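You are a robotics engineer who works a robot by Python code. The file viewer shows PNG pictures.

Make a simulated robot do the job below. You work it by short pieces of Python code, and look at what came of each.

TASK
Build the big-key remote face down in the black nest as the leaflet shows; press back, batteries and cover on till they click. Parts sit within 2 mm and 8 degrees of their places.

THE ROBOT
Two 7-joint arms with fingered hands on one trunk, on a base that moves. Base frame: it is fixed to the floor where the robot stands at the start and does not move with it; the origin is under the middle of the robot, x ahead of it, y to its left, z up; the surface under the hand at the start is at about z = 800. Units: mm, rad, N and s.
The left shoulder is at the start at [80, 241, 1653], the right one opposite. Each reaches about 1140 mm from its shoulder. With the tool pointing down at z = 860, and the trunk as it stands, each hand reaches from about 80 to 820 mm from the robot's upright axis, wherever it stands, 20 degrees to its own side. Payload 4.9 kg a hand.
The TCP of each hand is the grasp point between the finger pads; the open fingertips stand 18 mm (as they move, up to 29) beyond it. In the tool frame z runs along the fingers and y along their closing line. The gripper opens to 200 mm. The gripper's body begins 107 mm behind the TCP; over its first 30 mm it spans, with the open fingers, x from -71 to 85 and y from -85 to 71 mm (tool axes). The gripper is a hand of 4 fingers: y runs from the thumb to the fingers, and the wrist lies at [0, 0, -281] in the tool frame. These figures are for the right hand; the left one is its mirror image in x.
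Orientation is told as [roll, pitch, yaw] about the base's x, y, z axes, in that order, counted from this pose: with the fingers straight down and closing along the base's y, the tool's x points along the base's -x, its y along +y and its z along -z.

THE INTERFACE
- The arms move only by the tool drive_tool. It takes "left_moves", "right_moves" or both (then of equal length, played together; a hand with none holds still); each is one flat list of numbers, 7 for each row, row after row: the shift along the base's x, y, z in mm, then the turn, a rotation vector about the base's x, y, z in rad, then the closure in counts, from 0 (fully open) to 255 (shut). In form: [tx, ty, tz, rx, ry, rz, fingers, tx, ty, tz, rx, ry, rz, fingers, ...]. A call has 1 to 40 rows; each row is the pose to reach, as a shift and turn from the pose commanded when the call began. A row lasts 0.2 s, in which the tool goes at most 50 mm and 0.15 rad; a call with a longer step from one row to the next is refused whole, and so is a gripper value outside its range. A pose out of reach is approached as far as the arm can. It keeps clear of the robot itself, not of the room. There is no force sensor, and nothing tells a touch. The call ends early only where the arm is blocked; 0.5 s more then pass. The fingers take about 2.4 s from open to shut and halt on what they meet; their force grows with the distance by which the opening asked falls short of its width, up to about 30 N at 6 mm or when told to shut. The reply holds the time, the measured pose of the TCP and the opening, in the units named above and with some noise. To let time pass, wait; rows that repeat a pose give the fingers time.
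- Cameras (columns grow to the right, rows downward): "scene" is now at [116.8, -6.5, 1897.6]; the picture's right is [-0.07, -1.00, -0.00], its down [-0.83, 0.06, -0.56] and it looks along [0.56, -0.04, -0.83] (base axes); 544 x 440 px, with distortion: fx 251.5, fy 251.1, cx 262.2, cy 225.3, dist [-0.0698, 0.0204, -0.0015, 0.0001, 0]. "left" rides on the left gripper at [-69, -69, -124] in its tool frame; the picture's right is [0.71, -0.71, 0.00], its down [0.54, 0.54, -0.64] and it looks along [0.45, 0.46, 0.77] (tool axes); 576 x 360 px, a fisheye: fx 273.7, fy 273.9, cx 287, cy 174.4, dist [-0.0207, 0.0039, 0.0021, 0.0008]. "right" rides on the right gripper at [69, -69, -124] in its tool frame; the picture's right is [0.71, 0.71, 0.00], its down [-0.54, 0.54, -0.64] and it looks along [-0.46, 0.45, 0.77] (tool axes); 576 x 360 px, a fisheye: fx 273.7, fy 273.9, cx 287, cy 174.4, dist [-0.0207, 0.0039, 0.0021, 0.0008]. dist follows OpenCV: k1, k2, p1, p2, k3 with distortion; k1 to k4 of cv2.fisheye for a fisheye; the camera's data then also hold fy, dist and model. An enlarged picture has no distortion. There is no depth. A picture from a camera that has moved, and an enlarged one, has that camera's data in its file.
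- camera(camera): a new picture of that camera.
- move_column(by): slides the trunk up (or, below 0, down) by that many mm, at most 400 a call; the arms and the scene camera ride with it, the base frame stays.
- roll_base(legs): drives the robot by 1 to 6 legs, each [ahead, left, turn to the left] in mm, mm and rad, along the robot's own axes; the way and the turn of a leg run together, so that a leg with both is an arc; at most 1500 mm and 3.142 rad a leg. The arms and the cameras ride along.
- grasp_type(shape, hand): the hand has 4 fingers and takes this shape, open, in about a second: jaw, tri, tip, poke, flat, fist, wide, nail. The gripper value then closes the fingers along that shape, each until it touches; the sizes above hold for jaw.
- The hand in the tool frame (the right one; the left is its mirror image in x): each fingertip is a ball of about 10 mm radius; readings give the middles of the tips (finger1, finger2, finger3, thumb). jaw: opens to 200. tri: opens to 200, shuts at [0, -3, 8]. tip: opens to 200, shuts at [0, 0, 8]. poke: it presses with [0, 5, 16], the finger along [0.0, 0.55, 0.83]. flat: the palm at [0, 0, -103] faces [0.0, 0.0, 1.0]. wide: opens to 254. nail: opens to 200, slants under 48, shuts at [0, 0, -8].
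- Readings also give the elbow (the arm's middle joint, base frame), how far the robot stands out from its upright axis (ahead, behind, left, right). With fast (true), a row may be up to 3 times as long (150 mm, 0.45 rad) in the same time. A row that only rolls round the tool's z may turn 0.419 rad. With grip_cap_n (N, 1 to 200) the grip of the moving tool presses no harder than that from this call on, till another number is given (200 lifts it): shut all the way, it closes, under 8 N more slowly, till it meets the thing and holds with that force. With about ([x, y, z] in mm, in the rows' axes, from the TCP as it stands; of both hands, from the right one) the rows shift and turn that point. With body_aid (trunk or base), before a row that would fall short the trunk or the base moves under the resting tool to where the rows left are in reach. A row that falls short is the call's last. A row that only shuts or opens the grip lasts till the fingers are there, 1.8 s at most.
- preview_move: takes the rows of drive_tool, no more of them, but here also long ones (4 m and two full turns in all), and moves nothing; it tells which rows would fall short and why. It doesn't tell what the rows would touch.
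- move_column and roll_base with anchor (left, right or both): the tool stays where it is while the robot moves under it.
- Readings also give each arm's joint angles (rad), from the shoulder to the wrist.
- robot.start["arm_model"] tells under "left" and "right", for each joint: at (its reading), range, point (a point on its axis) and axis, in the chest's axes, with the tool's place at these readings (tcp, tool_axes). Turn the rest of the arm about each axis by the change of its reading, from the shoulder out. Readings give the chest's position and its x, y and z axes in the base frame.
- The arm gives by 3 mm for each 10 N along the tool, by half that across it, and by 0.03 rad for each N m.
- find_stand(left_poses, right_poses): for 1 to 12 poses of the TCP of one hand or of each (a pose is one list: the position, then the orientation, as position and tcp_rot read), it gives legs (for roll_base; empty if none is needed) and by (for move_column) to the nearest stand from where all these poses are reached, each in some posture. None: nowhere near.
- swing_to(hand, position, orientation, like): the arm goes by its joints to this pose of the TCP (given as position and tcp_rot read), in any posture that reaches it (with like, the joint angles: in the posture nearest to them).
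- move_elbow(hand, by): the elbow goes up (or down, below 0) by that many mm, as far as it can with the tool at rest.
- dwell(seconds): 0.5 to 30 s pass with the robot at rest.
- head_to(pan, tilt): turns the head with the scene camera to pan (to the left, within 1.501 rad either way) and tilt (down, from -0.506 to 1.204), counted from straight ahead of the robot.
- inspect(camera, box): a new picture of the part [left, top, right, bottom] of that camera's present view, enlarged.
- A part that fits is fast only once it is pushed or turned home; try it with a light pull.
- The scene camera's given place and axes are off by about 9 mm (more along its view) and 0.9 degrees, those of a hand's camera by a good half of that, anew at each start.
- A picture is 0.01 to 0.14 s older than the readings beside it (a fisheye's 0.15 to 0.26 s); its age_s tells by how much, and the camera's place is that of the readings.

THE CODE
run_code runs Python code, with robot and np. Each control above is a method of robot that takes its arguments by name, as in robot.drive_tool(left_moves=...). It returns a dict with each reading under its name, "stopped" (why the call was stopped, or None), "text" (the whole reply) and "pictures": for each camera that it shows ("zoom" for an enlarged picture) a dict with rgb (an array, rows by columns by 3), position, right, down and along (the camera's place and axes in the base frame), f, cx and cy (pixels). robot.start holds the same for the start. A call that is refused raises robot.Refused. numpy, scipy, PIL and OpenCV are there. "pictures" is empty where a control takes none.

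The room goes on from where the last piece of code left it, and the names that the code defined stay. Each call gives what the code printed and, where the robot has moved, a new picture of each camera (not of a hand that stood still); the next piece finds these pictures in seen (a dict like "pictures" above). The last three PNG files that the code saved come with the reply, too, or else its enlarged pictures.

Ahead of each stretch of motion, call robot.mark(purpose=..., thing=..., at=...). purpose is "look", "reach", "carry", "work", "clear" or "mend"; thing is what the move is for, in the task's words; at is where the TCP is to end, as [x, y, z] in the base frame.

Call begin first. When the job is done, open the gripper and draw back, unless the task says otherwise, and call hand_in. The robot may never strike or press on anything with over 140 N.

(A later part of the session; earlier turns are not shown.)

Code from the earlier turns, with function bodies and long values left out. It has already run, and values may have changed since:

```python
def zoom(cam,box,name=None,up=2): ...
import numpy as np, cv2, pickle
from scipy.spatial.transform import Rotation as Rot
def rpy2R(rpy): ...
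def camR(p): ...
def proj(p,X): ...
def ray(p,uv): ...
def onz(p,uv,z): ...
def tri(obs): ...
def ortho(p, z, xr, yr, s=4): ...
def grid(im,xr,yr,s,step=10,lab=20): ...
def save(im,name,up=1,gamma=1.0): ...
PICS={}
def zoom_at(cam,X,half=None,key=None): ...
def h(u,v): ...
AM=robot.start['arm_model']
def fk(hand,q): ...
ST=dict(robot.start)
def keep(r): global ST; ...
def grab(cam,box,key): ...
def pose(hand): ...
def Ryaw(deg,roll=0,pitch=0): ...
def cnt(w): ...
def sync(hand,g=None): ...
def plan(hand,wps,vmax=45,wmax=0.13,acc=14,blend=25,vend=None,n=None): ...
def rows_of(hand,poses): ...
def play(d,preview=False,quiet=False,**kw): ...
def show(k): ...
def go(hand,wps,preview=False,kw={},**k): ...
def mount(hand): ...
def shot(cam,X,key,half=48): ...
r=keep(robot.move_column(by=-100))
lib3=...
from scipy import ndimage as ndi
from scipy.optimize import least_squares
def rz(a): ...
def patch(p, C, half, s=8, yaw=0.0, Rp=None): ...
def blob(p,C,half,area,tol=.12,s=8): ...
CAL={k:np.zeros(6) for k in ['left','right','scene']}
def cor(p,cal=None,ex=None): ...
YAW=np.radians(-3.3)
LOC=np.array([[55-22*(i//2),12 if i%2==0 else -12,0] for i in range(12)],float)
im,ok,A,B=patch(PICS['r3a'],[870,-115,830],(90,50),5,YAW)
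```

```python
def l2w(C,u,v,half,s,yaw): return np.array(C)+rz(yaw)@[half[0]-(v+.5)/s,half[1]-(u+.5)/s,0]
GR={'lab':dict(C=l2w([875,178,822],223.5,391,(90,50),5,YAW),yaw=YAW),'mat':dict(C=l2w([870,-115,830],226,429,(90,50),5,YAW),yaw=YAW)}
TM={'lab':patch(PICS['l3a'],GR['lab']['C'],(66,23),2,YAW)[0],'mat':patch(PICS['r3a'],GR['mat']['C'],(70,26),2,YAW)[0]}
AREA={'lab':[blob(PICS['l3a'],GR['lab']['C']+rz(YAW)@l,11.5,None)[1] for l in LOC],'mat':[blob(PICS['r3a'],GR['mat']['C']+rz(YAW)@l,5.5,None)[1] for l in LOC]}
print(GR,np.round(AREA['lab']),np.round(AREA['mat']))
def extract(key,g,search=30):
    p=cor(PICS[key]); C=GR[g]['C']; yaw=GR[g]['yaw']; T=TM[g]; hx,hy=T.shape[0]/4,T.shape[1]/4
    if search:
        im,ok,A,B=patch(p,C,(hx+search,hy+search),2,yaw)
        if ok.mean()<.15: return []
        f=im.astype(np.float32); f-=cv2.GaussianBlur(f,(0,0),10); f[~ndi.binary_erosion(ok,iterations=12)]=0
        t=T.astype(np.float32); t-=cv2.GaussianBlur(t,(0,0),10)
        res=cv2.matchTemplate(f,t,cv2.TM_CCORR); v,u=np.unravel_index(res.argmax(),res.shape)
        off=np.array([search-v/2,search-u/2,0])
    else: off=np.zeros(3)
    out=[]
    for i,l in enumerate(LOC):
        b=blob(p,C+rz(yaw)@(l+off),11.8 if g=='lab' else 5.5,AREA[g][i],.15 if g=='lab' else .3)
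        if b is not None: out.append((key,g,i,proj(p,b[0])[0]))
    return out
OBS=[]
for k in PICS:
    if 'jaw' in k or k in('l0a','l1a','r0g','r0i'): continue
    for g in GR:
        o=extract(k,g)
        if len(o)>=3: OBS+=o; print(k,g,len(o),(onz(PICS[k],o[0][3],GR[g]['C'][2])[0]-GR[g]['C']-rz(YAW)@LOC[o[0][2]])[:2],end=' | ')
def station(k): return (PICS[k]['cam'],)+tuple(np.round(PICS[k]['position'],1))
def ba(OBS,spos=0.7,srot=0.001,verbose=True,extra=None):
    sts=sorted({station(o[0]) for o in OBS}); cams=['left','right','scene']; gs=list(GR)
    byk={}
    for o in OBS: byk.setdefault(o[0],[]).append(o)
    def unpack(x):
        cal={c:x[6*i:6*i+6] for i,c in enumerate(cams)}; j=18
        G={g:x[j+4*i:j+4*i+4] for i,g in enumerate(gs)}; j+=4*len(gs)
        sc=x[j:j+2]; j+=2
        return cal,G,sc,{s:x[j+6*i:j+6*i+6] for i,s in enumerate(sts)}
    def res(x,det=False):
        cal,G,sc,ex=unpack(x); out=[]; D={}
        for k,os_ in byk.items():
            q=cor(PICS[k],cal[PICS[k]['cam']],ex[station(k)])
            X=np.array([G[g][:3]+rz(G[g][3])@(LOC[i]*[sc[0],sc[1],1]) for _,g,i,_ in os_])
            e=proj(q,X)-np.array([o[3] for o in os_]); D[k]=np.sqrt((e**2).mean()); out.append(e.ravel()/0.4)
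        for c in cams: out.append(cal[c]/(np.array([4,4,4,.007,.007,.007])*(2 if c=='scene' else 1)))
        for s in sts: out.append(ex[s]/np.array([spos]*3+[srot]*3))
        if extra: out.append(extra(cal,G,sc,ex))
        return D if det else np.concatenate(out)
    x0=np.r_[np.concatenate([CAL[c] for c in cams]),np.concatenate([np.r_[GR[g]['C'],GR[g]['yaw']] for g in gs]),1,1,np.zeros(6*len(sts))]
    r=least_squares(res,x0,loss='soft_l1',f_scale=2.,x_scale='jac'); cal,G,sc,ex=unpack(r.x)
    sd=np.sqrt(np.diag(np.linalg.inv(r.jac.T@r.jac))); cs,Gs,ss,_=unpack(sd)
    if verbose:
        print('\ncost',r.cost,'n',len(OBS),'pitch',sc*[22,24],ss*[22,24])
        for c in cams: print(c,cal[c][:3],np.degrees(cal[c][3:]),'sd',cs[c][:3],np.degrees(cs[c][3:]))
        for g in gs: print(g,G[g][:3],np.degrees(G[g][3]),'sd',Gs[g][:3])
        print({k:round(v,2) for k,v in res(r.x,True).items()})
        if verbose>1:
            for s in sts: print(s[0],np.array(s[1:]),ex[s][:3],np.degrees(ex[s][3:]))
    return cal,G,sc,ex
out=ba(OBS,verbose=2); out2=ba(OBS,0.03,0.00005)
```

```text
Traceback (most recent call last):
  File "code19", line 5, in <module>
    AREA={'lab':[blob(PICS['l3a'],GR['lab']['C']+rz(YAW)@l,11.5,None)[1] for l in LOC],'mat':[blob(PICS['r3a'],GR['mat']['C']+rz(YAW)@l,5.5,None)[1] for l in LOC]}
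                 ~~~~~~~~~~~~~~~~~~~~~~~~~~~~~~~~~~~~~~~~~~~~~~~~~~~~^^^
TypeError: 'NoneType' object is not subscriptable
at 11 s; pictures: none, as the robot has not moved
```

```python
lib3b=r'''
def blob(p,C,half,area,tol=.12,s=8):
    C=np.array(C,float)
    for it in range(2):
        im,ok,A,B=patch(p,C,half,s,YAW); f=im.astype(float); c=f.shape[0]//2
        if not ok[c-4:c+4,c-4:c+4].all(): return None
        fg=np.median(f[c-6:c+6,c-6:c+6].reshape(-1,3),0)
        mn=f.min(2); w=ok&(mn>=np.percentile(mn[ok],70)); bg=np.median(f[w],0)
        if np.linalg.norm(fg-bg)<30: return None
        d=fg-bg; t=((f-bg)@d)/(d@d); off=np.linalg.norm(f-bg-t[...,None]*d,axis=2)
        lab,n=ndi.label(ndi.binary_opening((t>.5)&ok&(off<max(18,.22*np.linalg.norm(d))),iterations=3))
        if lab[c,c]==0: return None
        m=ndi.binary_fill_holes(lab==lab[c,c]); m=ndi.binary_dilation(m,iterations=3)&(t>.5)
        C=C+rz(YAW)@[A[m].mean(),B[m].mean(),0]
    md=ndi.binary_dilation(m,iterations=3)
    if (md&~ok).any() or m[0].any() or m[-1].any() or m[:,0].any() or m[:,-1].any(): return None
    ar=m.sum()/s/s
    if area and abs(ar/area-1)>tol: return None
    return C,ar
'''
exec(lib3b); open('lib3.py','a').write(lib3b)
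bl=[blob(PICS['l3a'],GR['lab']['C']+rz(YAW)@l,11.8,None) for l in LOC]; print([None if b is None else ((rz(-YAW)@(b[0]-GR['lab']['C'])).round(2).tolist(),round(b[1])) for b in bl])
AREA={'lab':[b[1] if b else 280 for b in bl],'mat':[blob(PICS['r3a'],GR['mat']['C']+rz(YAW)@l,5.5,None)[1] for l in LOC]}
def extract(key,g,search=30,tol=None):
    p=cor(PICS[key]); C=GR[g]['C']; yaw=GR[g]['yaw']; T=TM[g]; hx,hy=T.shape[0]/4,T.shape[1]/4
    if search:
        im,ok,A,B=patch(p,C,(hx+search,hy+search),2,yaw)
        if ok.mean()<.15: return []
        f=im.astype(np.float32); f-=cv2.GaussianBlur(f,(0,0),10); f[~ndi.binary_erosion(ok,iterations=12)]=0
        t=T.astype(np.float32); t-=cv2.GaussianBlur(t,(0,0),10)
        res=cv2.matchTemplate(f,t,cv2.TM_CCORR); v,u=np.unravel_index(res.argmax(),res.shape)
        off=np.array([search-v/2,search-u/2,0])
    else: off=np.zeros(3)
    out=[]
    for i,l in enumerate(LOC):
        b=blob(p,C+rz(yaw)@(l+off),11.8 if g=='lab' else 5.5,AREA[g][i],tol or (.15 if g=='lab' else .3))
        if b is not None: out.append((key,g,i,proj(p,b[0])[0]))
    return out
OBS=[]
for k in PICS:
    if 'jaw' in k or k in('l0a','l1a','r0g','r0i'): continue
    for g in GR:
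        o=extract(k,g)
        if len(o)>=3: OBS+=o; print(k,g,len(o),(onz(PICS[k],o[0][3],GR[g]['C'][2])[0]-GR[g]['C']-rz(YAW)@LOC[o[0][2]])[:2],end=' | ')
def station(k): return (PICS[k]['cam'],)+tuple(np.round(PICS[k]['position'],1))
def ba(OBS,spos=0.7,srot=0.001,verbose=True,extra=None):
    sts=sorted({station(o[0]) for o in OBS}); cams=['left','right','scene']; gs=list(GR)
    byk={}
    for o in OBS: byk.setdefault(o[0],[]).append(o)
    def unpack(x):
        cal={c:x[6*i:6*i+6] for i,c in enumerate(cams)}; j=18
        G={g:x[j+4*i:j+4*i+4] for i,g in enumerate(gs)}; j+=4*len(gs)
        sc=x[j:j+2]; j+=2
        return cal,G,sc,{s:x[j+6*i:j+6*i+6] for i,s in enumerate(sts)}
    def res(x,det=False):
        cal,G,sc,ex=unpack(x); out=[]; D={}
        for k,os_ in byk.items():
            q=cor(PICS[k],cal[PICS[k]['cam']],ex[station(k)])
            X=np.array([G[g][:3]+rz(G[g][3])@(LOC[i]*[sc[0],sc[1],1]) for _,g,i,_ in os_])
            e=proj(q,X)-np.array([o[3] for o in os_]); D[k]=np.sqrt((e**2).mean()); out.append(e.ravel()/0.4)
        for c in cams: out.append(cal[c]/(np.array([4,4,4,.007,.007,.007])*(2 if c=='scene' else 1)))
        for s in sts: out.append(ex[s]/np.array([spos]*3+[srot]*3))
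        if extra: out.append(extra(cal,G,sc,ex))
        return D if det else np.concatenate(out)
    x0=np.r_[np.concatenate([CAL[c] for c in cams]),np.concatenate([np.r_[GR[g]['C'],GR[g]['yaw']] for g in gs]),1,1,np.zeros(6*len(sts))]
    r=least_squares(res,x0,loss='soft_l1',f_scale=2.,x_scale='jac',max_nfev=60); cal,G,sc,ex=unpack(r.x)
    sd=np.sqrt(np.diag(np.linalg.inv(r.jac.T@r.jac))); cs,Gs,ss,_=unpack(sd)
    if verbose:
        print('\ncost',r.cost,'n',len(OBS),'pitch',sc*[22,24],ss*[22,24])
        for c in cams: print(c,cal[c][:3],np.degrees(cal[c][3:]),'sd',cs[c][:3],np.degrees(cs[c][3:]))
        for g in gs: print(g,G[g][:3],np.degrees(G[g][3]),'sd',Gs[g][:3])
        print({k:round(float(v),2) for k,v in res(r.x,True).items()})
        if verbose>1:
            for s in sts: print(s[0],np.array(s[1:]),ex[s][:3],np.degrees(ex[s][3:]))
    return cal,G,sc,ex
out=ba(OBS,verbose=2)
```

```text
[([56.1, 12.23, 0.0], 246), ([56.08, -12.17, 0.0], 252), ([33.66, 12.22, 0.0], 195), ([33.62, -12.16, 0.0], 195), ([11.25, 12.21, 0.0], 196), ([11.21, -12.16, 0.0], 195), ([-11.17, 12.24, 0.0], 266), ([-11.26, -12.08, 0.0], 236), ([-33.59, 12.19, 0.0], 236), ([-33.63, -12.15, 0.0], 266), ([-56.0, 11.91, 0.0], 230), ([-56.03, -12.13, 0.0], 245)]
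s0a lab 11 [-7.71 -9.11] | s0a mat 12 [ 2.64 -4.32] | s0b mat 12 [ 2.87 -4.51] | r0b mat 12 [2.26 1.51] | r0c mat 3 [1.03 1.57] | r0d lab 7 [-4.74  4.78] | r0e mat 5 [2.3  1.66] | r0h lab 6 [-4.81  4.27] | r0h mat 11 [2.27 1.26] | s0d lab 11 [-7.55 -9.15] | r1b mat 12 [1.29 0.78] | r1c mat 3 [0.02 1.16] | r1d lab 7 [-4.95  4.73] | s1a lab 10 [-8.22 -7.93] | s1a mat 12 [ 3.27 -4.25] | s1b mat 12 [ 3.19 -4.29] | s2a lab 12 [-7.22 -7.89] | s2a mat 12 [ 3.35 -4.23] | s2b mat 12 [ 3.26 -4.29] | s2e lab 12 [-7.48 -8.18] | r2a mat 5 [-12.45  -0.21] | r2b lab 9 [-11.79   1.06] | r2b mat 5 [-12.66  -0.57] | r2c mat 5 [-12.67  -0.73] | l3a lab 12 [1.11 0.17] | r3a mat 12 [0.68 0.21] | r3b lab 3 [-7.34  2.58] | r3d mat 7 [ 0.62 -0.07] | s3a mat 12 [ 7.53 -2.62] | l4a lab 11 [ 1.68 -0.94] | r4a mat 12 [-3.38 -5.8 ] | r4b lab 3 [-9.03 -5.4 ] | r4d mat 6 [-3.51 -5.87] | s4a mat 12 [ 8.19 -1.99] | 
cost 84.77184111957641 n 308 pitch [23.04 25.04] [0.06 0.06]
left [ 0.96  3.35 -0.48] [-0.27 -0.05 -0.  ] sd [2.92 3.05 2.83] [0.24 0.23 0.17]
right [-2.36  0.55  1.79] [ 0.16 -0.28 -0.14] sd [2.98 2.87 2.82] [0.07 0.11 0.11]
scene [2.03 5.66 3.  ] [ 0.26 -0.61  0.25] sd [3.56 3.76 3.46] [0.13 0.12 0.11]
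lab [885.11 187.59 814.51] -3.3118558678227834 sd [2.99 2.99 2.99]
mat [ 886.74 -104.3   815.39] -3.286830557734111 sd [2.92 2.94 2.94]
{'s0a': 0.17, 's0b': 0.15, 'r0b': 0.09, 'r0c': 0.13, 'r0d': 0.4, 'r0e': 0.21, 'r0h': 0.18, 's0d': 0.2, 'r1b': 0.07, 'r1c': 0.17, 'r1d': 0.4, 's1a': 0.14, 's1b': 0.05, 's2a': 0.17, 's2b': 0.03, 's2e': 0.27, 'r2a': 0.34, 'r2b': 0.35, 'r2c': 0.26, 'l3a': 0.18, 'r3a': 0.18, 'r3b': 0.39, 'r3d': 0.28, 's3a': 0.05, 'l4a': 0.14, 'r4a': 0.09, 'r4b': 0.56, 'r4d': 0.13, 's4a': 0.06}
left [ 877.    92.6 1165.3] [ 0.8   0.08 -0.71] [-0.   -0.03  0.02]
left [ 880.   93. 1064.] [-0.9  -0.05  0.81] [ 0.01  0.03 -0.02]
right [ 334.5 -368.2 1162.3] [-0.14 -0.32  0.16] [ 0.01 -0.02 -0.  ]
right [ 602.6 -386.9 1211.7] [ 0.17  0.62 -0.58] [-0.09 -0.02  0.07]
right [ 604.2 -387.  1210.5] [-1.24 -0.23 -0.08] [-0.03  0.05 -0.03]
right [ 677.9 -353.5 1163.1] [ 1.51  0.04 -0.24] [0.01 0.02 0.01]
right [ 681.2 -353.  1063.2] [-0.04 -0.08  0.76] [ 0.1  -0.03 -0.04]
scene [ 116.8   -6.5 1897.6] [-0.02  0.08 -0.12] [ 0.01  0.   -0.  ]
scene [ 155.1   -7.1 1897.2] [-0.24  0.06  0.33] [ 0.01  0.   -0.01]
scene [ 158.8   -4.  1897.2] [ 0.01  0.08 -0.07] [ 0.   -0.    0.01]
scene [ 497.9    8.6 1897.4] [ 0.16 -0.19 -0.04] [-0.02 -0.01 -0.  ]
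scene [ 500.9    8.9 1797.3] [ 0.07 -0.05 -0.14] [-0.    0.01  0.  ]
at 11 s; pictures: none, as the robot has not moved
```

```python
LOC=np.array([[57.5-23*(i//2),12.5 if i%2==0 else -12.5,0] for i in range(12)],float)
cal,G,sc,ex=out
for c in CAL: CAL[c]=cal[c].copy()
for g in GR: GR[g]=dict(C=G[g][:3].copy(),yaw=G[g][3])
for cam,n in [('l','a.png'),('r','b.png')]:
    ims=[PICS[cam+'jaw%d'%i]['rgb'] for i in range(4)]
    save(np.vstack([np.hstack(ims[:2]),np.hstack(ims[2:])]),n,1,.6)
```

```text
at 11 s; pictures: a.png, b.png
```

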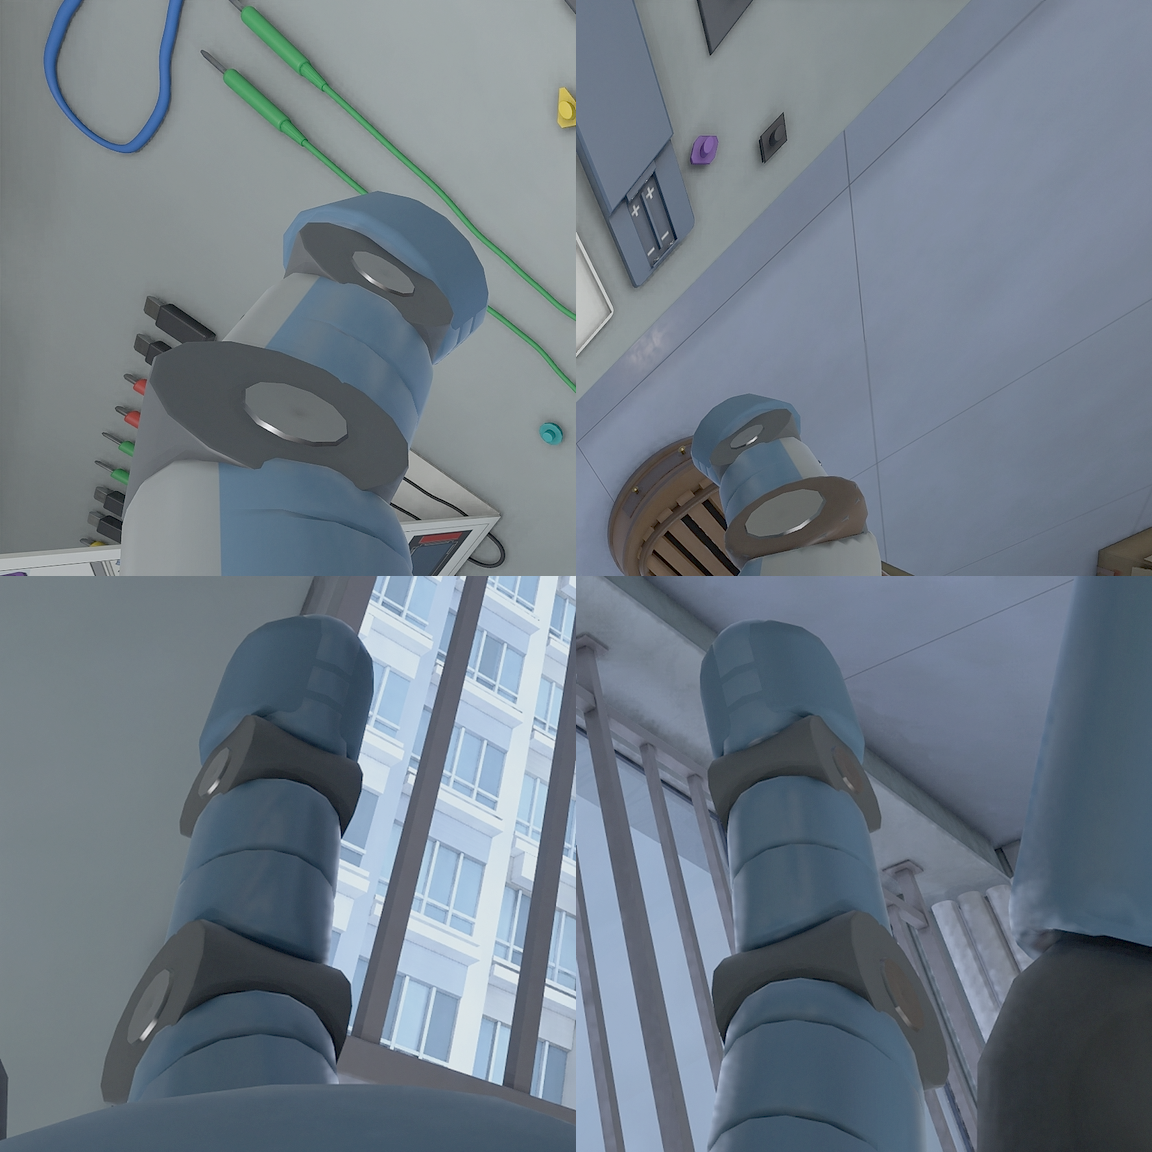

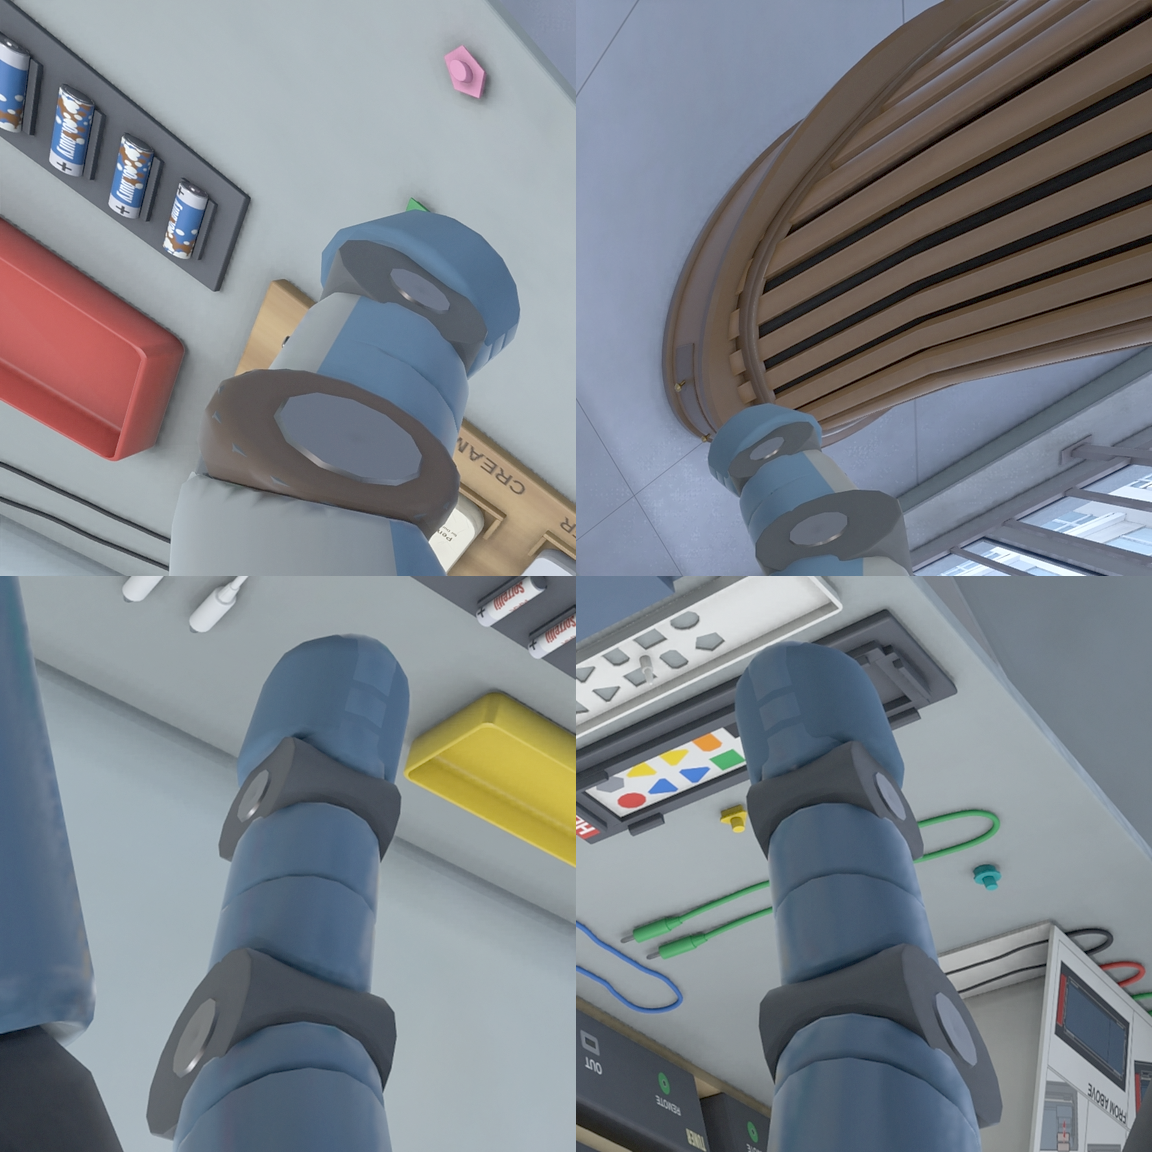

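```python
TM={'lab':patch(cor(PICS['l3a']),GR['lab']['C'],(68,23.5),2,YAW)[0],'mat':patch(cor(PICS['r3a']),GR['mat']['C'],(72,27),2,YAW)[0]}
AREA={'lab':[a*(23/22.42)**2 for a in AREA['lab']],'mat':[a*(23/22.24)**2 for a in AREA['mat']]}
cal,G,sc,EX=ba(OBS,verbose=0)
def P(k):
    p=PICS[k]; return cor(p,ex=EX.get(station(k)))
def T(name,*obs):
    X,e=tri([(P(k),h(u,v)) for k,u,v in obs]); loc=rz(-GR['lab']['yaw'])@(X-GR['lab']['C']); print('%-22s'%name,X,'loc',loc,'e',np.round(e,2)); return X
T('tray corner top',('r0c',326,447),('r2b',348,329),('r3b',258,27),('s0b',181,569))
T('shell pin tail tip',('l3a',1048,77),('l4a',960,96),('r2b',677,677),('r0c',615,966))
T('shell pin head tip',('r2b',506,756),('r0c',361,1089),('r3b',251,573),('r4b',215,525))
T('shell pent apex top',('l4a',1007,307),('l3a',1099,291))
T('shell sq corner',('l4a',758,99),('l3a',852,82))
T('yellowL stem top',('l3a',114,778),('l4a',43,768),('r2b',967,906))
T('black stem top',('r0c',577,221),('r2b',468,214),('s0b',242,701))
T('purple stem top',('r0c',557,446),('r2b',511,351),('r3b',463,24),('r4b',462,45))
T('red stem top',('r2b',94,799),('r3d',984,840))
T('back head corner L top',('r2b',272,716),('r0c',95,1029),('r3b',36,522))
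T('back step L top',('r2b',667,534),('r0c',675,736),('r3b',539,274))
T('shell tail L rim',('r2b',1032,545),('r0c',1098,774),('r3b',882,308),('r4b',873,292))
T('shell head R rim',('r2b',363,720),('r0c',173,1057),('r3b',96,546),('r4b',57,493))
T('nest tail L post',('l3a',826,1043),('l4a',738,1005))
T('nest corner top',('r2b',487,823),('r3b',158,680),('r4b',113,594))
T('cover corner',('r2b',64,662),('r3d',985,640))
DISC={'ljaw0':[(383.5,271),(296,411.5)],'ljaw1':[(171,434),(208,512)],'ljaw2':[(211,196),(150,429)],'ljaw3':[(272,195),(328,421)],
'rjaw0':[(419.5,289.5),(348,436)],'rjaw1':[(190,447),(243,528)],'rjaw2':[(251,219),(194,460)],'rjaw3':[(313,219),(381,453)]}
def crop(p,uv,hf,size=280,g=.6):
    s=size/(2*hf); M=np.array([[s,0,size/2-.5-s*uv[0]],[0,s,size/2-.5-s*uv[1]]])
    im=cv2.warpAffine(p['rgb'],M,(size,size),flags=cv2.INTER_CUBIC); im=(255*(im/255.)**g).astype(np.uint8)
    return im
tiles=[]
for k,v in DISC.items():
    for j,uv in enumerate(v):
        hf=[40,80][j] if k[-1]=='0' else [28,46][j]
        im=crop(PICS[k],uv,hf); cv2.line(im,(140,0),(140,279),(255,255,0),1); cv2.line(im,(0,140),(279,140),(255,255,0),1); tiles.append(im)
save(np.vstack([np.hstack(tiles[4*i:4*i+4]) for i in range(4)]),'a.png')
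```

```text
tray corner top        [811.71 -59.59 806.18] loc [ -58.99 -251.     -8.34] e [0.3  0.57 0.26 0.41]
shell pin tail tip     [856.57  92.89 823.92] loc [-23.02 -96.18   9.41] e [0.19 0.19 0.15 0.17]
shell pin head tip     [926.23  90.92 823.36] loc [ 46.64 -94.13   8.85] e [0.09 0.12 0.14 0.1 ]
shell pent apex top    [830.98 106.58 800.55] loc [-49.36 -84.   -13.96] e [0.03 0.03]
shell sq corner        [876.39 112.34 800.35] loc [ -4.36 -75.62 -14.16] e [0.02 0.02]
yellowL stem top       [910.85 267.55 817.95] loc [21.08 81.32  3.44] e [0.09 0.42 0.36]
black stem top         [739.68 -79.58 817.31] loc [-129.75 -275.12    2.8 ] e [0.36 0.65 0.95]
purple stem top        [774.91 -37.59 817.73] loc [ -97.   -231.16    3.22] e [0.53 0.42 0.05 0.15]
red stem top           [1046.92   31.95  816.82] loc [ 170.53 -146.02    2.31] e [0.37 0.37]
back head corner L top [953.36  28.84 824.2 ] loc [  77.3  -154.53    9.69] e [0.52 0.5  0.06]
back step L top        [804.01  40.39 822.57] loc [ -72.46 -151.63    8.06] e [0.3  0.05 0.26]
shell tail L rim       [752.02 122.68 813.86] loc [-129.12  -72.49   -0.65] e [0.23 0.1  0.22 0.16]
shell head R rim       [957.7   62.41 812.92] loc [  79.7  -120.77   -1.59] e [0.65 0.3  0.18 0.36]
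nest tail L post       [789.37 222.88 819.79] loc [-97.62  29.71   5.28] e [0. 0.]
nest corner top        [992.08 137.5  807.29] loc [109.69 -43.82  -7.22] e [0.48 0.23 0.65]
cover corner           [1006.31   -9.71  803.99] loc [ 132.39 -189.96  -10.52] e [0.61 0.61]
at 11 s; pictures: a.png
```

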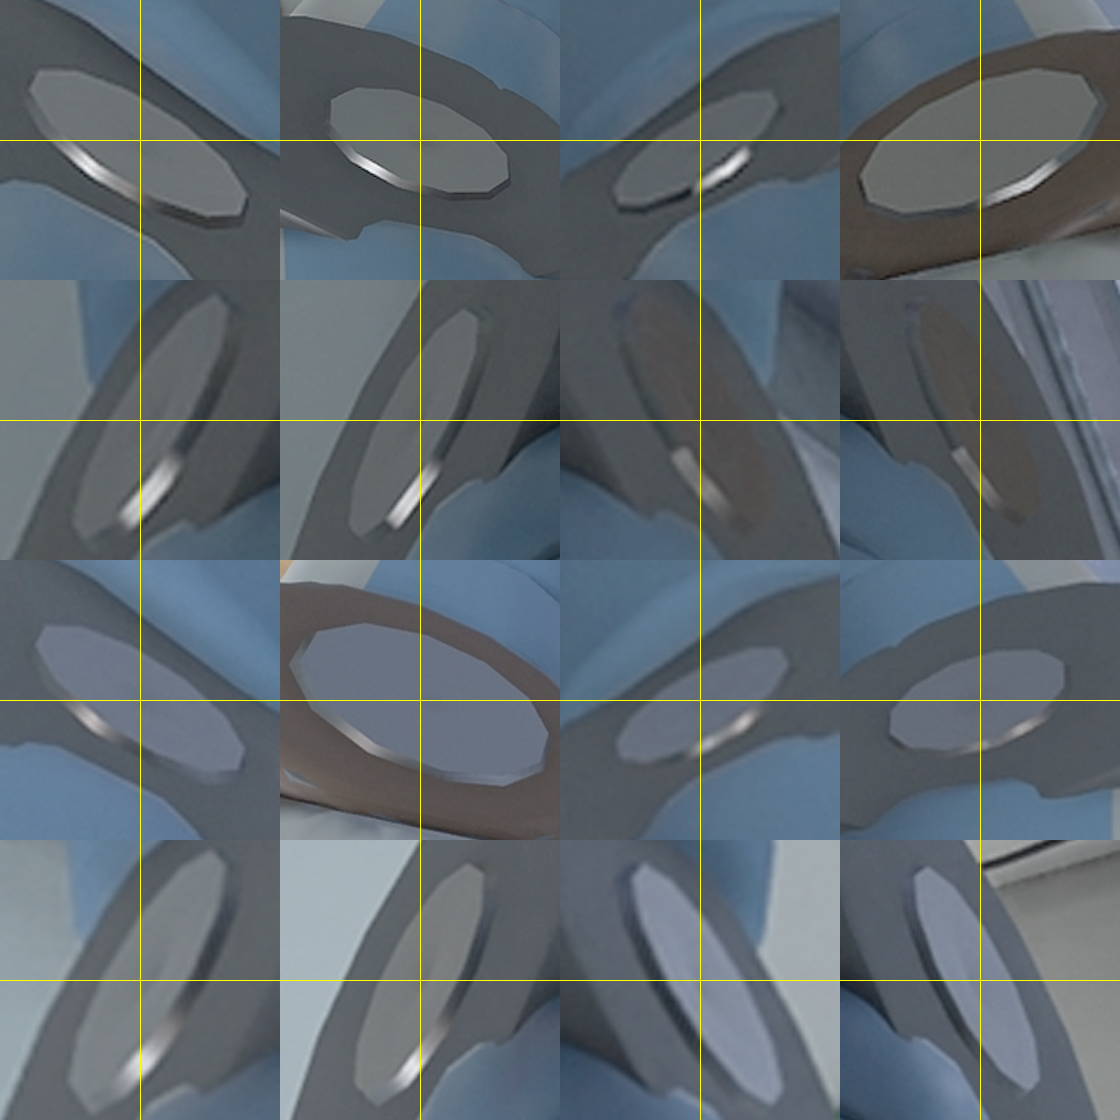

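```python
OFF={'ljaw0':[(-.3,1.1),(1,-.8)],'ljaw1':[(-.5,2.1),(0,.3)],'ljaw2':[(2.1,-.7),(-2,1.3)],'ljaw3':[(.4,-1.5),(-1.2,-3.1)],
'rjaw0':[(.1,-.1),(2.3,.5)],'rjaw1':[(.7,1.1),(-.8,-.2)],'rjaw2':[(1.6,-.5),(-.2,1.3)],'rjaw3':[(1.3,.6),(-1.2,-.3)]}
DISC2={k:np.array(DISC[k])+np.array(OFF[k]) for k in DISC}
# nominal mounts (mean of what pictures and readings gave)
MN={}
for hand in ['left','right']:
    ts=[];rs=[];seen_=set()
    for k,p in PICS.items():
        if p['cam']==hand and 'tcp' in p and station(k) not in seen_:
            seen_.add(station(k)); R=rpy2R(p['rot']); ts.append(R.T@(p['position']-p['tcp'])); rs.append(R.T@camR(p))
    MN[hand]=(np.mean(ts,0),Rot.from_matrix(rs).mean().as_matrix()); print(hand,MN[hand][0],np.std(ts,0),MN[hand][1].T.round(4).tolist())
def toolcam(p,cal=None):
    hand=p['cam']; cal=CAL[hand] if cal is None else cal; t,R=MN[hand]; q=dict(p)
    q['position']=t+R@cal[:3]; q['right'],q['down'],q['along']=(R@Rot.from_rotvec(cal[3:]).as_matrix()).T; return q
FING={'ljaw0':((-1,0),(0,-1)),'ljaw1':((0,-1),(-1,0)),'ljaw2':((0,1),(-1,0)),'ljaw3':((1,0),(0,-1)),
      'rjaw0':((0,-1),(1,0)),'rjaw1':((1,0),(0,-1)),'rjaw2':((-1,0),(0,-1)),'rjaw3':((0,1),(1,0))}
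def discres(cl,cr,dp):
    out=[]
    for k,(e,l) in FING.items():
        q=toolcam(PICS[k],cl if k[0]=='l' else cr); e=np.r_[e,0]; l=np.r_[l,0]
        for j in range(2):
            rho,w,z=dp[3*j:3*j+3]
            if j==1 and e[1]==-1: w=w+dp[6]
            out.append(proj(q,rho*e+w*l+[0,0,z])[0]-DISC2[k][j])
    return np.array(out)
def f(x):
    return np.r_[discres(x[:6],x[6:12],x[12:]).ravel()/1.0,x[:3]/3,x[6:9]/3,(x[3:6]-CAL['left'][3:])/.004,(x[9:12]-CAL['right'][3:])/.002]
r=least_squares(f,np.r_[CAL['left'],CAL['right'],108,10,-20,100,12,-50,0])
print(r.x[:3],np.degrees(r.x[3:6]),r.x[6:9],np.degrees(r.x[9:12]),r.x[12:]); print(discres(r.x[:6],r.x[6:12],r.x[12:]).T)
DF=r.x.copy()
def sphere_outline(q,C,rad=10,n=72):
    d=C-q['position']; D=np.linalg.norm(d); d/=D; a=np.cross(d,[0,0,1.]); a/=np.linalg.norm(a); b=np.cross(a,d)
    t=np.linspace(0,2*np.pi,n,endpoint=False); rr=rad*np.sqrt(1-(rad/D)**2)
    return proj(q,C-d*rad*rad/D+rr*(np.outer(np.cos(t),b)+np.outer(np.sin(t),a)))
def dots(im,uv,col=(255,0,0),r=1):
    for u,v in np.atleast_2d(uv):
        if abs(u)<5000 and abs(v)<5000: cv2.circle(im,(int(round(u*16)),int(round(v*16))),int(r*16),col,-1,cv2.LINE_AA,4)
    return im
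for cam,n,cl in [('l','a.png',DF[:6]),('r','b.png',DF[6:12])]:
    ims=[]
    for i in range(4):
        k=cam+'jaw%d'%i; im=(255*(PICS[k]['rgb']/255.)**.6).astype(np.uint8)
        ims.append(dots(im,sphere_outline(toolcam(PICS[k],cl),np.r_[np.array(FING[k][0])*110.,8.])))
    save(np.vstack([np.hstack(ims[:2]),np.hstack(ims[2:])]),n)
```

```text
left [ -68.66  -69.18 -123.37] [1.02 0.74 0.87] [[0.707, -0.7072, 0.0003], [0.5422, 0.5419, -0.6422], [0.454, 0.4542, 0.7666]]
right [  67.97  -68.88 -123.74] [0.81 0.96 0.96] [[0.7073, 0.7069, -0.0002], [-0.5419, 0.542, -0.6423], [-0.454, 0.4543, 0.7665]]
[ 1.88  2.01 -0.17] [-0.04 -0.02 -0.09] [-3.04 -1.84  0.31] [ 0.19 -0.24 -0.22] [109.38  10.38 -19.27  95.19  11.43 -59.84   0.4 ]
[[-0.63  0.47 -1.55  0.37  0.52 -0.47 -0.29  0.76  1.19 -1.12  1.44 -0.55 -0.24  0.4  -0.18 -0.09]
 [-1.45  1.13  0.54 -0.17 -0.27 -0.21 -0.09  0.3   0.85 -0.48 -0.91  0.61  0.85 -0.33  0.19 -0.67]]
at 11 s; pictures: a.png, b.png
```

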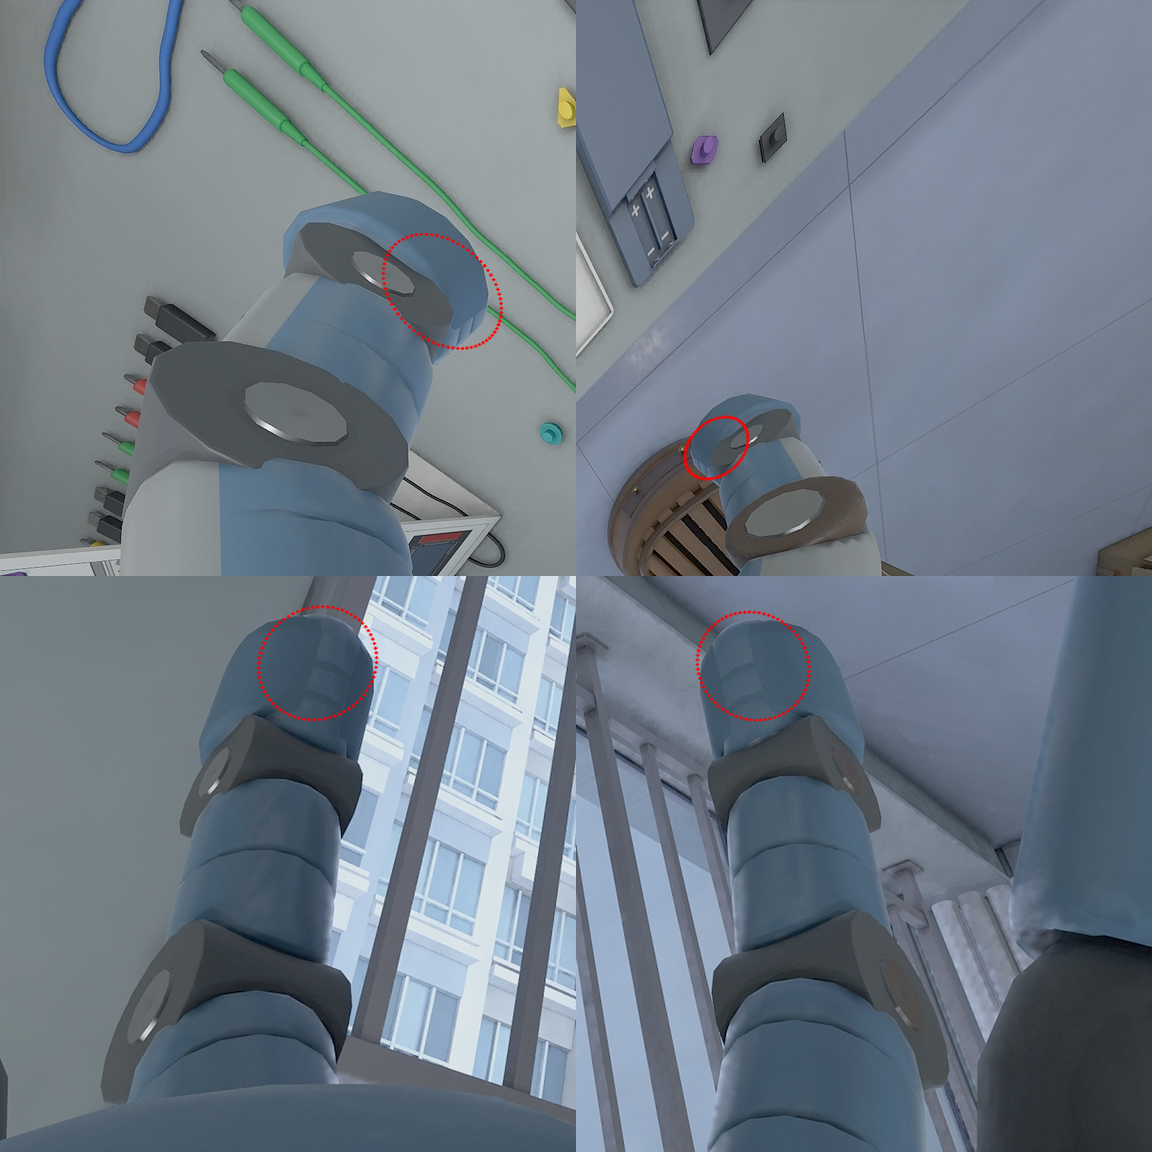

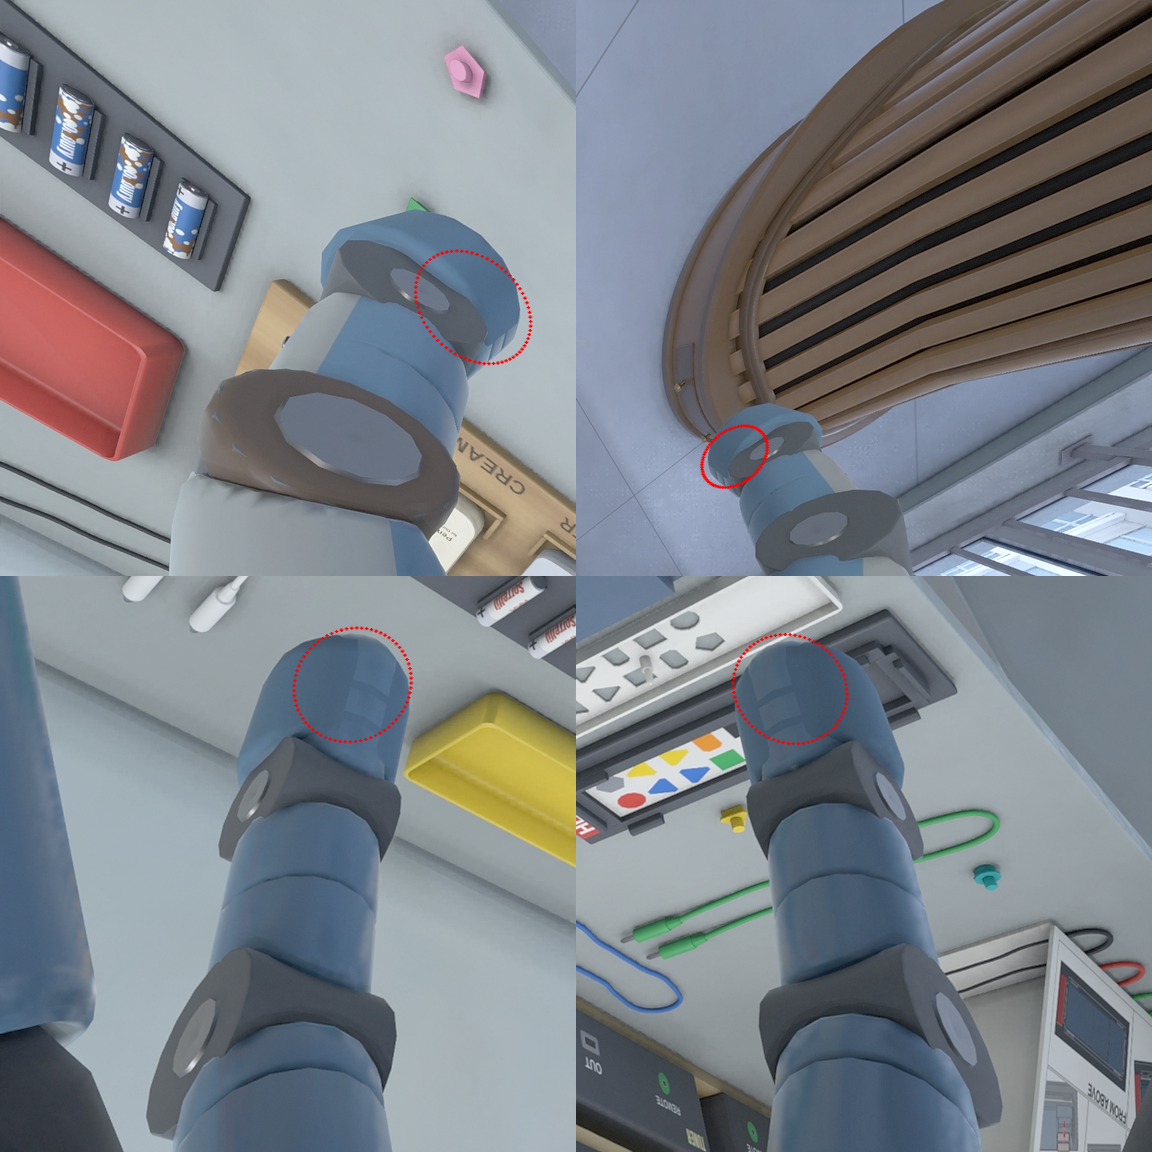

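```python
def extra_disc(cal,G,sc,ex):
    def g(d): return discres(cal['left'],cal['right'],np.r_[110,d]).ravel()
    d=DF[13:].copy()
    J=np.array([(g(d+1e-3*e)-g(d))/1e-3 for e in np.eye(6)]).T; r0=g(d); r0=r0-J@np.linalg.lstsq(J,r0,rcond=None)[0]
    return np.r_[r0/1.0,(sc-1)/0.0005]
cal,G,sc,EX=ba(OBS,extra=extra_disc,verbose=2)
for c in CAL: CAL[c]=cal[c].copy()
for g in GR: GR[g]=dict(C=G[g][:3].copy(),yaw=G[g][3])
robot.mark(purpose='reach',thing='front shell',at=[853,92,822])
r=keep(robot.grasp_type(shape='nail',hand='left')); print(r['text'])
```

```text
cost 105.4990811321068 n 308 pitch [22.01 24.  ] [0.01 0.01]
left [ 1.84  2.58 -1.69] [-0.06  0.   -0.07] sd [0.2  1.72 2.07] [0.07 0.06 0.04]
right [-2.92 -1.24 -1.2 ] [ 0.19 -0.29 -0.2 ] sd [0.17 1.73 2.07] [0.05 0.05 0.03]
scene [5.84 4.15 1.38] [ 0.17 -0.64  0.21] sd [2.15 2.84 2.51] [0.11 0.1  0.05]
lab [883.62 184.62 815.38] -3.227826417750973 sd [0.57 0.45 2.77]
mat [ 885.15 -107.31  816.74] -3.2425434024492987 sd [0.45 0.4  2.74]
{'s0a': 0.18, 's0b': 0.14, 'r0b': 0.08, 'r0c': 0.13, 'r0d': 0.42, 'r0e': 0.2, 'r0h': 0.18, 's0d': 0.2, 'r1b': 0.06, 'r1c': 0.18, 'r1d': 0.41, 's1a': 0.14, 's1b': 0.05, 's2a': 0.17, 's2b': 0.04, 's2e': 0.27, 'r2a': 0.33, 'r2b': 0.35, 'r2c': 0.26, 'l3a': 0.18, 'r3a': 0.18, 'r3b': 0.37, 'r3d': 0.28, 's3a': 0.08, 'l4a': 0.17, 'r4a': 0.08, 'r4b': 0.61, 'r4d': 0.12, 's4a': 0.09}
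left [ 877.    92.6 1165.3] [-1.19 -0.16 -0.52] [-0.01  0.05  0.02]
left [ 880.   93. 1064.] [-3.01 -0.56  1.13] [-0.    0.06 -0.03]
right [ 334.5 -368.2 1162.3] [ 0.41 -0.35  0.26] [-0.01 -0.03 -0.02]
right [ 602.6 -386.9 1211.7] [ 0.77  0.81 -0.73] [-0.08 -0.03  0.05]
right [ 604.2 -387.  1210.5] [-0.58 -0.04 -0.25] [-0.02  0.05 -0.05]
right [ 677.9 -353.5 1163.1] [ 2.11  0.25 -0.4 ] [ 0.02  0.01 -0.01]
right [ 681.2 -353.  1063.2] [0.54 0.15 0.73] [ 0.1  -0.04 -0.07]
scene [ 116.8   -6.5 1897.6] [-0.03  0.03 -0.03] [ 0. -0.  0.]
scene [ 155.1   -7.1 1897.2] [-0.23  0.01  0.41] [ 0.01  0.   -0.01]
scene [ 158.8   -4.  1897.2] [ 0.03  0.04 -0.03] [-0.   -0.01  0.01]
scene [ 497.9    8.6 1897.4] [ 0.17 -0.14 -0.12] [-0.02 -0.01 -0.  ]
scene [ 500.9    8.9 1797.3] [ 0.03  0.01 -0.24] [0.01 0.02 0.  ]
clock: 12.3
left_position: [815.4, 166.1, 941.3]
left_tcp_rot: [-0.001, 0.001, -0.059]
left_gripper_width: 199.9
left_shape: nail
left_fingertips: [[-145.7, 0.4, -12.2], [-0.3, 110.4, 8.4], [145.0, -0.4, -12.5], [-0.4, -109.8, 8.6]]
left_joint angles: [-1.862, 0.641, 2.094, 2.142, -0.552, -1.752, 1.065]
left_elbow: [430.5, 11.5, 1182.2]
right_position: [749.7, -283.7, 938.1]
right_tcp_rot: [0.002, 0.001, 0.002]
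right_gripper_width: 199.8
right_shape: jaw
right_fingertips: [[109.3, 0.0, 8.9], [0.2, 109.7, 8.0], [-109.2, -0.6, 8.1], [-0.2, -109.4, 8.3]]
right_joint angles: [1.831, 0.841, -2.307, 2.279, 0.586, -1.625, -0.859]
right_elbow: [419.3, -534.0, 1233.2]
trunk travel left (down, up): [-570.0, 270.0]
robot x, y, heading: [386.0, 15.8, 0.005]
stands out: [585.0, 300.0, 342.0, 647.0]
chest position: [392.2, 14.8, 1551.9]
chest axes: [[1.0, 0.0022, -0.0017], [-0.0022, 1.0, 0.002], [0.0017, -0.002, 1.0]]
head pan, tilt: [-0.073, 0.972]
at 12 s; pictures: scene
```

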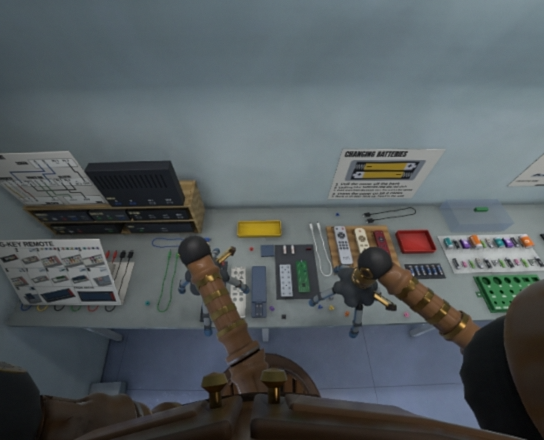

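```python
def chest():
    return np.array(ST['chest position']), np.array(ST['chest axes']).T
def fkw(hand,q):
    c,A=chest(); t,R,pts=fk(hand,q); return c+A@t, A@R, [c+A@p for p in pts]
def ik(hand,pos,R,q0,elbow=None):
    lo,hi=np.array(AM[hand]['range']).T
    def f(q):
        t,Rq,pts=fkw(hand,q); e=[t-pos,300*Rot.from_matrix(Rq@R.T).as_rotvec(),.3*(q-q0)]
        return np.concatenate(e)
    r=least_squares(f,np.clip(q0,lo+1e-3,hi-1e-3),bounds=(lo,hi)); return r.x,np.linalg.norm(r.fun[:6])
qc=np.array(ST['left_joint angles']); print(fkw('left',qc)[0])
for q0 in [[0,.2,-.6,2,.3,-1.8,1],[.5,.3,-1.2,2,.4,-1.7,.9],[1,.4,-1.7,2,.5,-1.6,.7]]:
    q,e=ik('left',np.array([853,92,935.]),Ryaw(-3.3),np.array(q0,float)); print(q,e,fkw('left',q)[2][3])
    path=[fkw('left',qc+(q-qc)*t) for t in np.linspace(0,1,7)]; print(np.array([np.r_[p[0],np.degrees(np.arccos(-p[1][2,2]))] for p in path]).round().tolist())
Y=GR['lab']['yaw']
ims=[patch(P(k),[855,92,814],(115,50),4.5,Y)[0] for k in ['s2a','r2b']]
save(np.hstack(ims),'a.png',1,.7)
```

```text
[810.9  165.02 942.41]
[ 0.12 -0.05 -0.51  1.99 -0.02 -1.94  1.89] 0.00035407511120794344 [ 481.38  238.96 1104.22]
code25:15: RuntimeWarning: invalid value encountered in arccos
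  path=[fkw('left',qc+(q-qc)*t) for t in np.linspace(0,1,7)]; print(np.array([np.r_[p[0],np.degrees(np.arccos(-p[1][2,2]))] for p in path]).round().tolist())
[[811.0, 165.0, 942.0, nan], [949.0, 166.0, 1030.0, 14.0], [1025.0, 179.0, 1094.0, 22.0], [1046.0, 185.0, 1107.0, 24.0], [1020.0, 178.0, 1068.0, 20.0], [952.0, 151.0, 998.0, 11.0], [853.0, 92.0, 935.0, nan]]
[ 0.69 -0.09 -1.03  1.99 -0.08 -1.94  1.82] 0.0003831324526690773 [ 473.26  217.46 1105.34]
[[811.0, 165.0, 942.0, nan], [972.0, 183.0, 1050.0, 16.0], [1050.0, 219.0, 1123.0, 25.0], [1061.0, 241.0, 1125.0, 27.0], [1020.0, 237.0, 1064.0, 22.0], [940.0, 191.0, 983.0, 12.0], [853.0, 92.0, 935.0, nan]]
[ 1.05 -0.22 -1.29  1.99 -0.22 -1.92  1.67] 0.0005808937316948217 [ 457.3   163.25 1113.39]
[[811.0, 165.0, 942.0, nan], [980.0, 213.0, 1057.0, 17.0], [1048.0, 278.0, 1124.0, 26.0], [1041.0, 317.0, 1106.0, 28.0], [979.0, 310.0, 1026.0, 23.0], [896.0, 232.0, 948.0, 13.0], [853.0, 92.0, 935.0, nan]]
at 12 s; pictures: a.png
```

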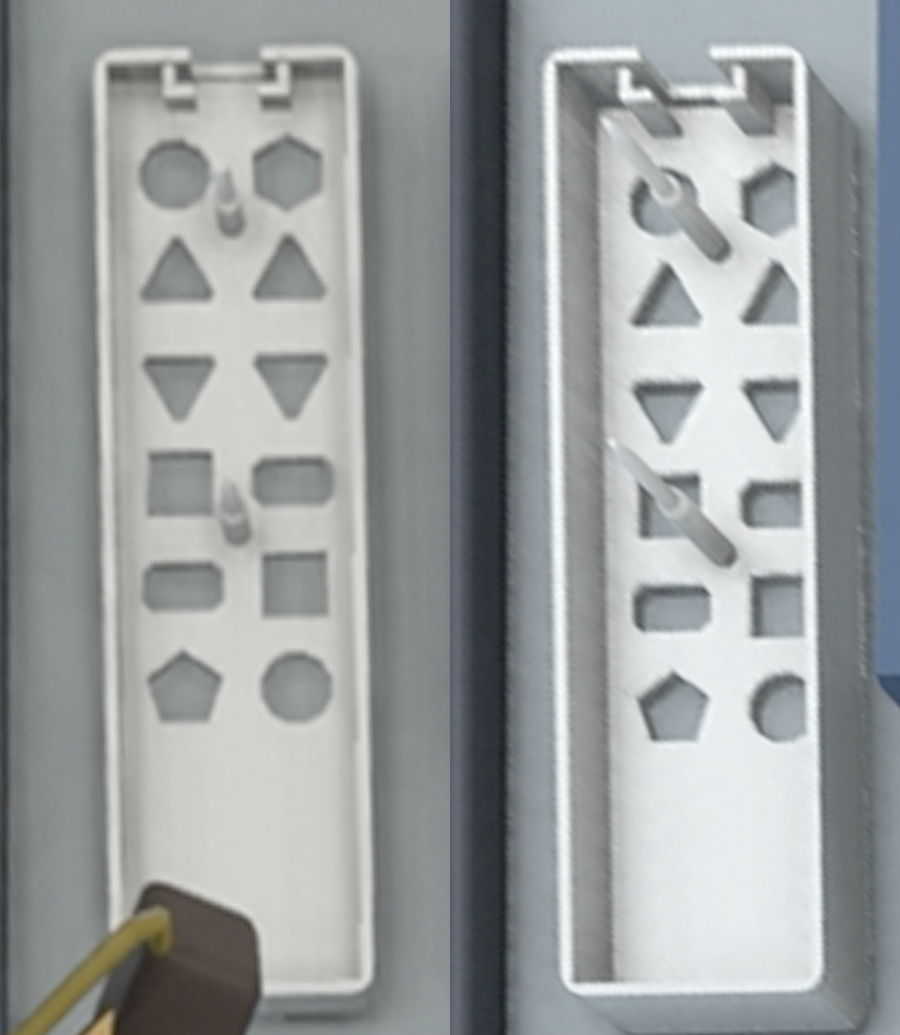

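```python
sync('left',0)
pl=plan('left',[([854,90,866],Ryaw(-2.2),cnt(62))],n=9)
print(play({'left':pl},preview=True))
robot.mark(purpose='reach',thing='front shell',at=[854,90,866])
r=play({'left':pl}); print(ST['left_fingertips'],ST['left_elbow'])
```

```text
every row is in reach
left fingertips at the last pose, as now bent (base frame): [[998.0, 84.0, 878.0], [858.0, 199.0, 857.0], [708.0, 95.0, 877.0], [849.0, -20.0, 857.0]]
STOP: None ["left joints allow a turn about the tool's z of: [4.363, -2.443]"]
left t 14.6 pos [853.6  88.8 865.7] err [-0.4 -1.2 -0.3] rpy [-0.23  0.   -2.41] rerr [-0.23  0.01 -0.21] w 80.4 q [-1.649, 0.853, 2.072, 1.861, -0.728, -1.41, 1.052] chestz 1552.8
[[-144.4, -0.2, -11.1], [0.5, 44.4, 5.3], [143.6, 0.0, -11.5], [-0.2, -57.1, 9.1]] [479.7, -66.5, 1243.5]
at 15 s; pictures: scene, left
```

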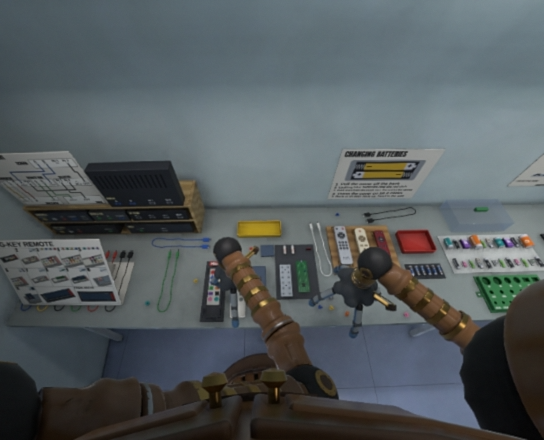

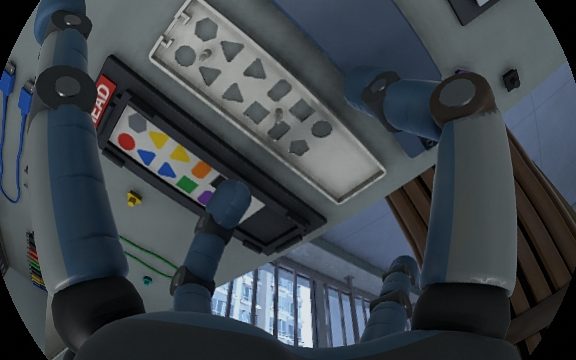

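```python
robot.mark(purpose='mend',thing='left elbow, crossed in front of the trunk',at=[854,90,866])
r=keep(robot.move_elbow(hand='left',by=-260)); print(r['text'])
```

```text
clock: 16.2
left_position: [853.7, 88.8, 865.5]
left_tcp_rot: [0.002, -0.002, -0.042]
left_gripper_width: 61.3
left_shape: nail
left_fingertips: [[-145.9, -0.2, -12.7], [-0.2, 40.0, 0.8], [145.6, 1.0, -12.8], [0.1, -41.7, 0.7]]
left_joint angles: [-1.861, 0.571, 1.969, 1.857, -0.522, -1.604, 1.332]
left_elbow: [440.3, 30.0, 1166.2]
left hand out of reach, approached as far as the arm can: row 1
right_position: [749.6, -283.2, 938.1]
right_tcp_rot: [0.002, 0.001, 0.002]
right_gripper_width: 199.8
right_shape: jaw
right_fingertips: [[109.3, 0.0, 8.9], [0.2, 109.7, 8.0], [-109.2, -0.6, 8.1], [-0.2, -109.4, 8.3]]
right_joint angles: [1.831, 0.841, -2.307, 2.279, 0.586, -1.625, -0.859]
right_elbow: [418.5, -534.4, 1231.7]
trunk travel left (down, up): [-570.0, 270.0]
robot x, y, heading: [386.0, 15.8, 0.005]
stands out: [624.0, 300.0, 342.0, 646.0]
chest position: [392.1, 14.4, 1552.5]
chest axes: [[1.0, 0.0022, -0.0017], [-0.0022, 1.0, 0.0016], [0.0017, -0.0016, 1.0]]
head pan, tilt: [-0.073, 0.972]
at 16 s; pictures: scene, left
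```

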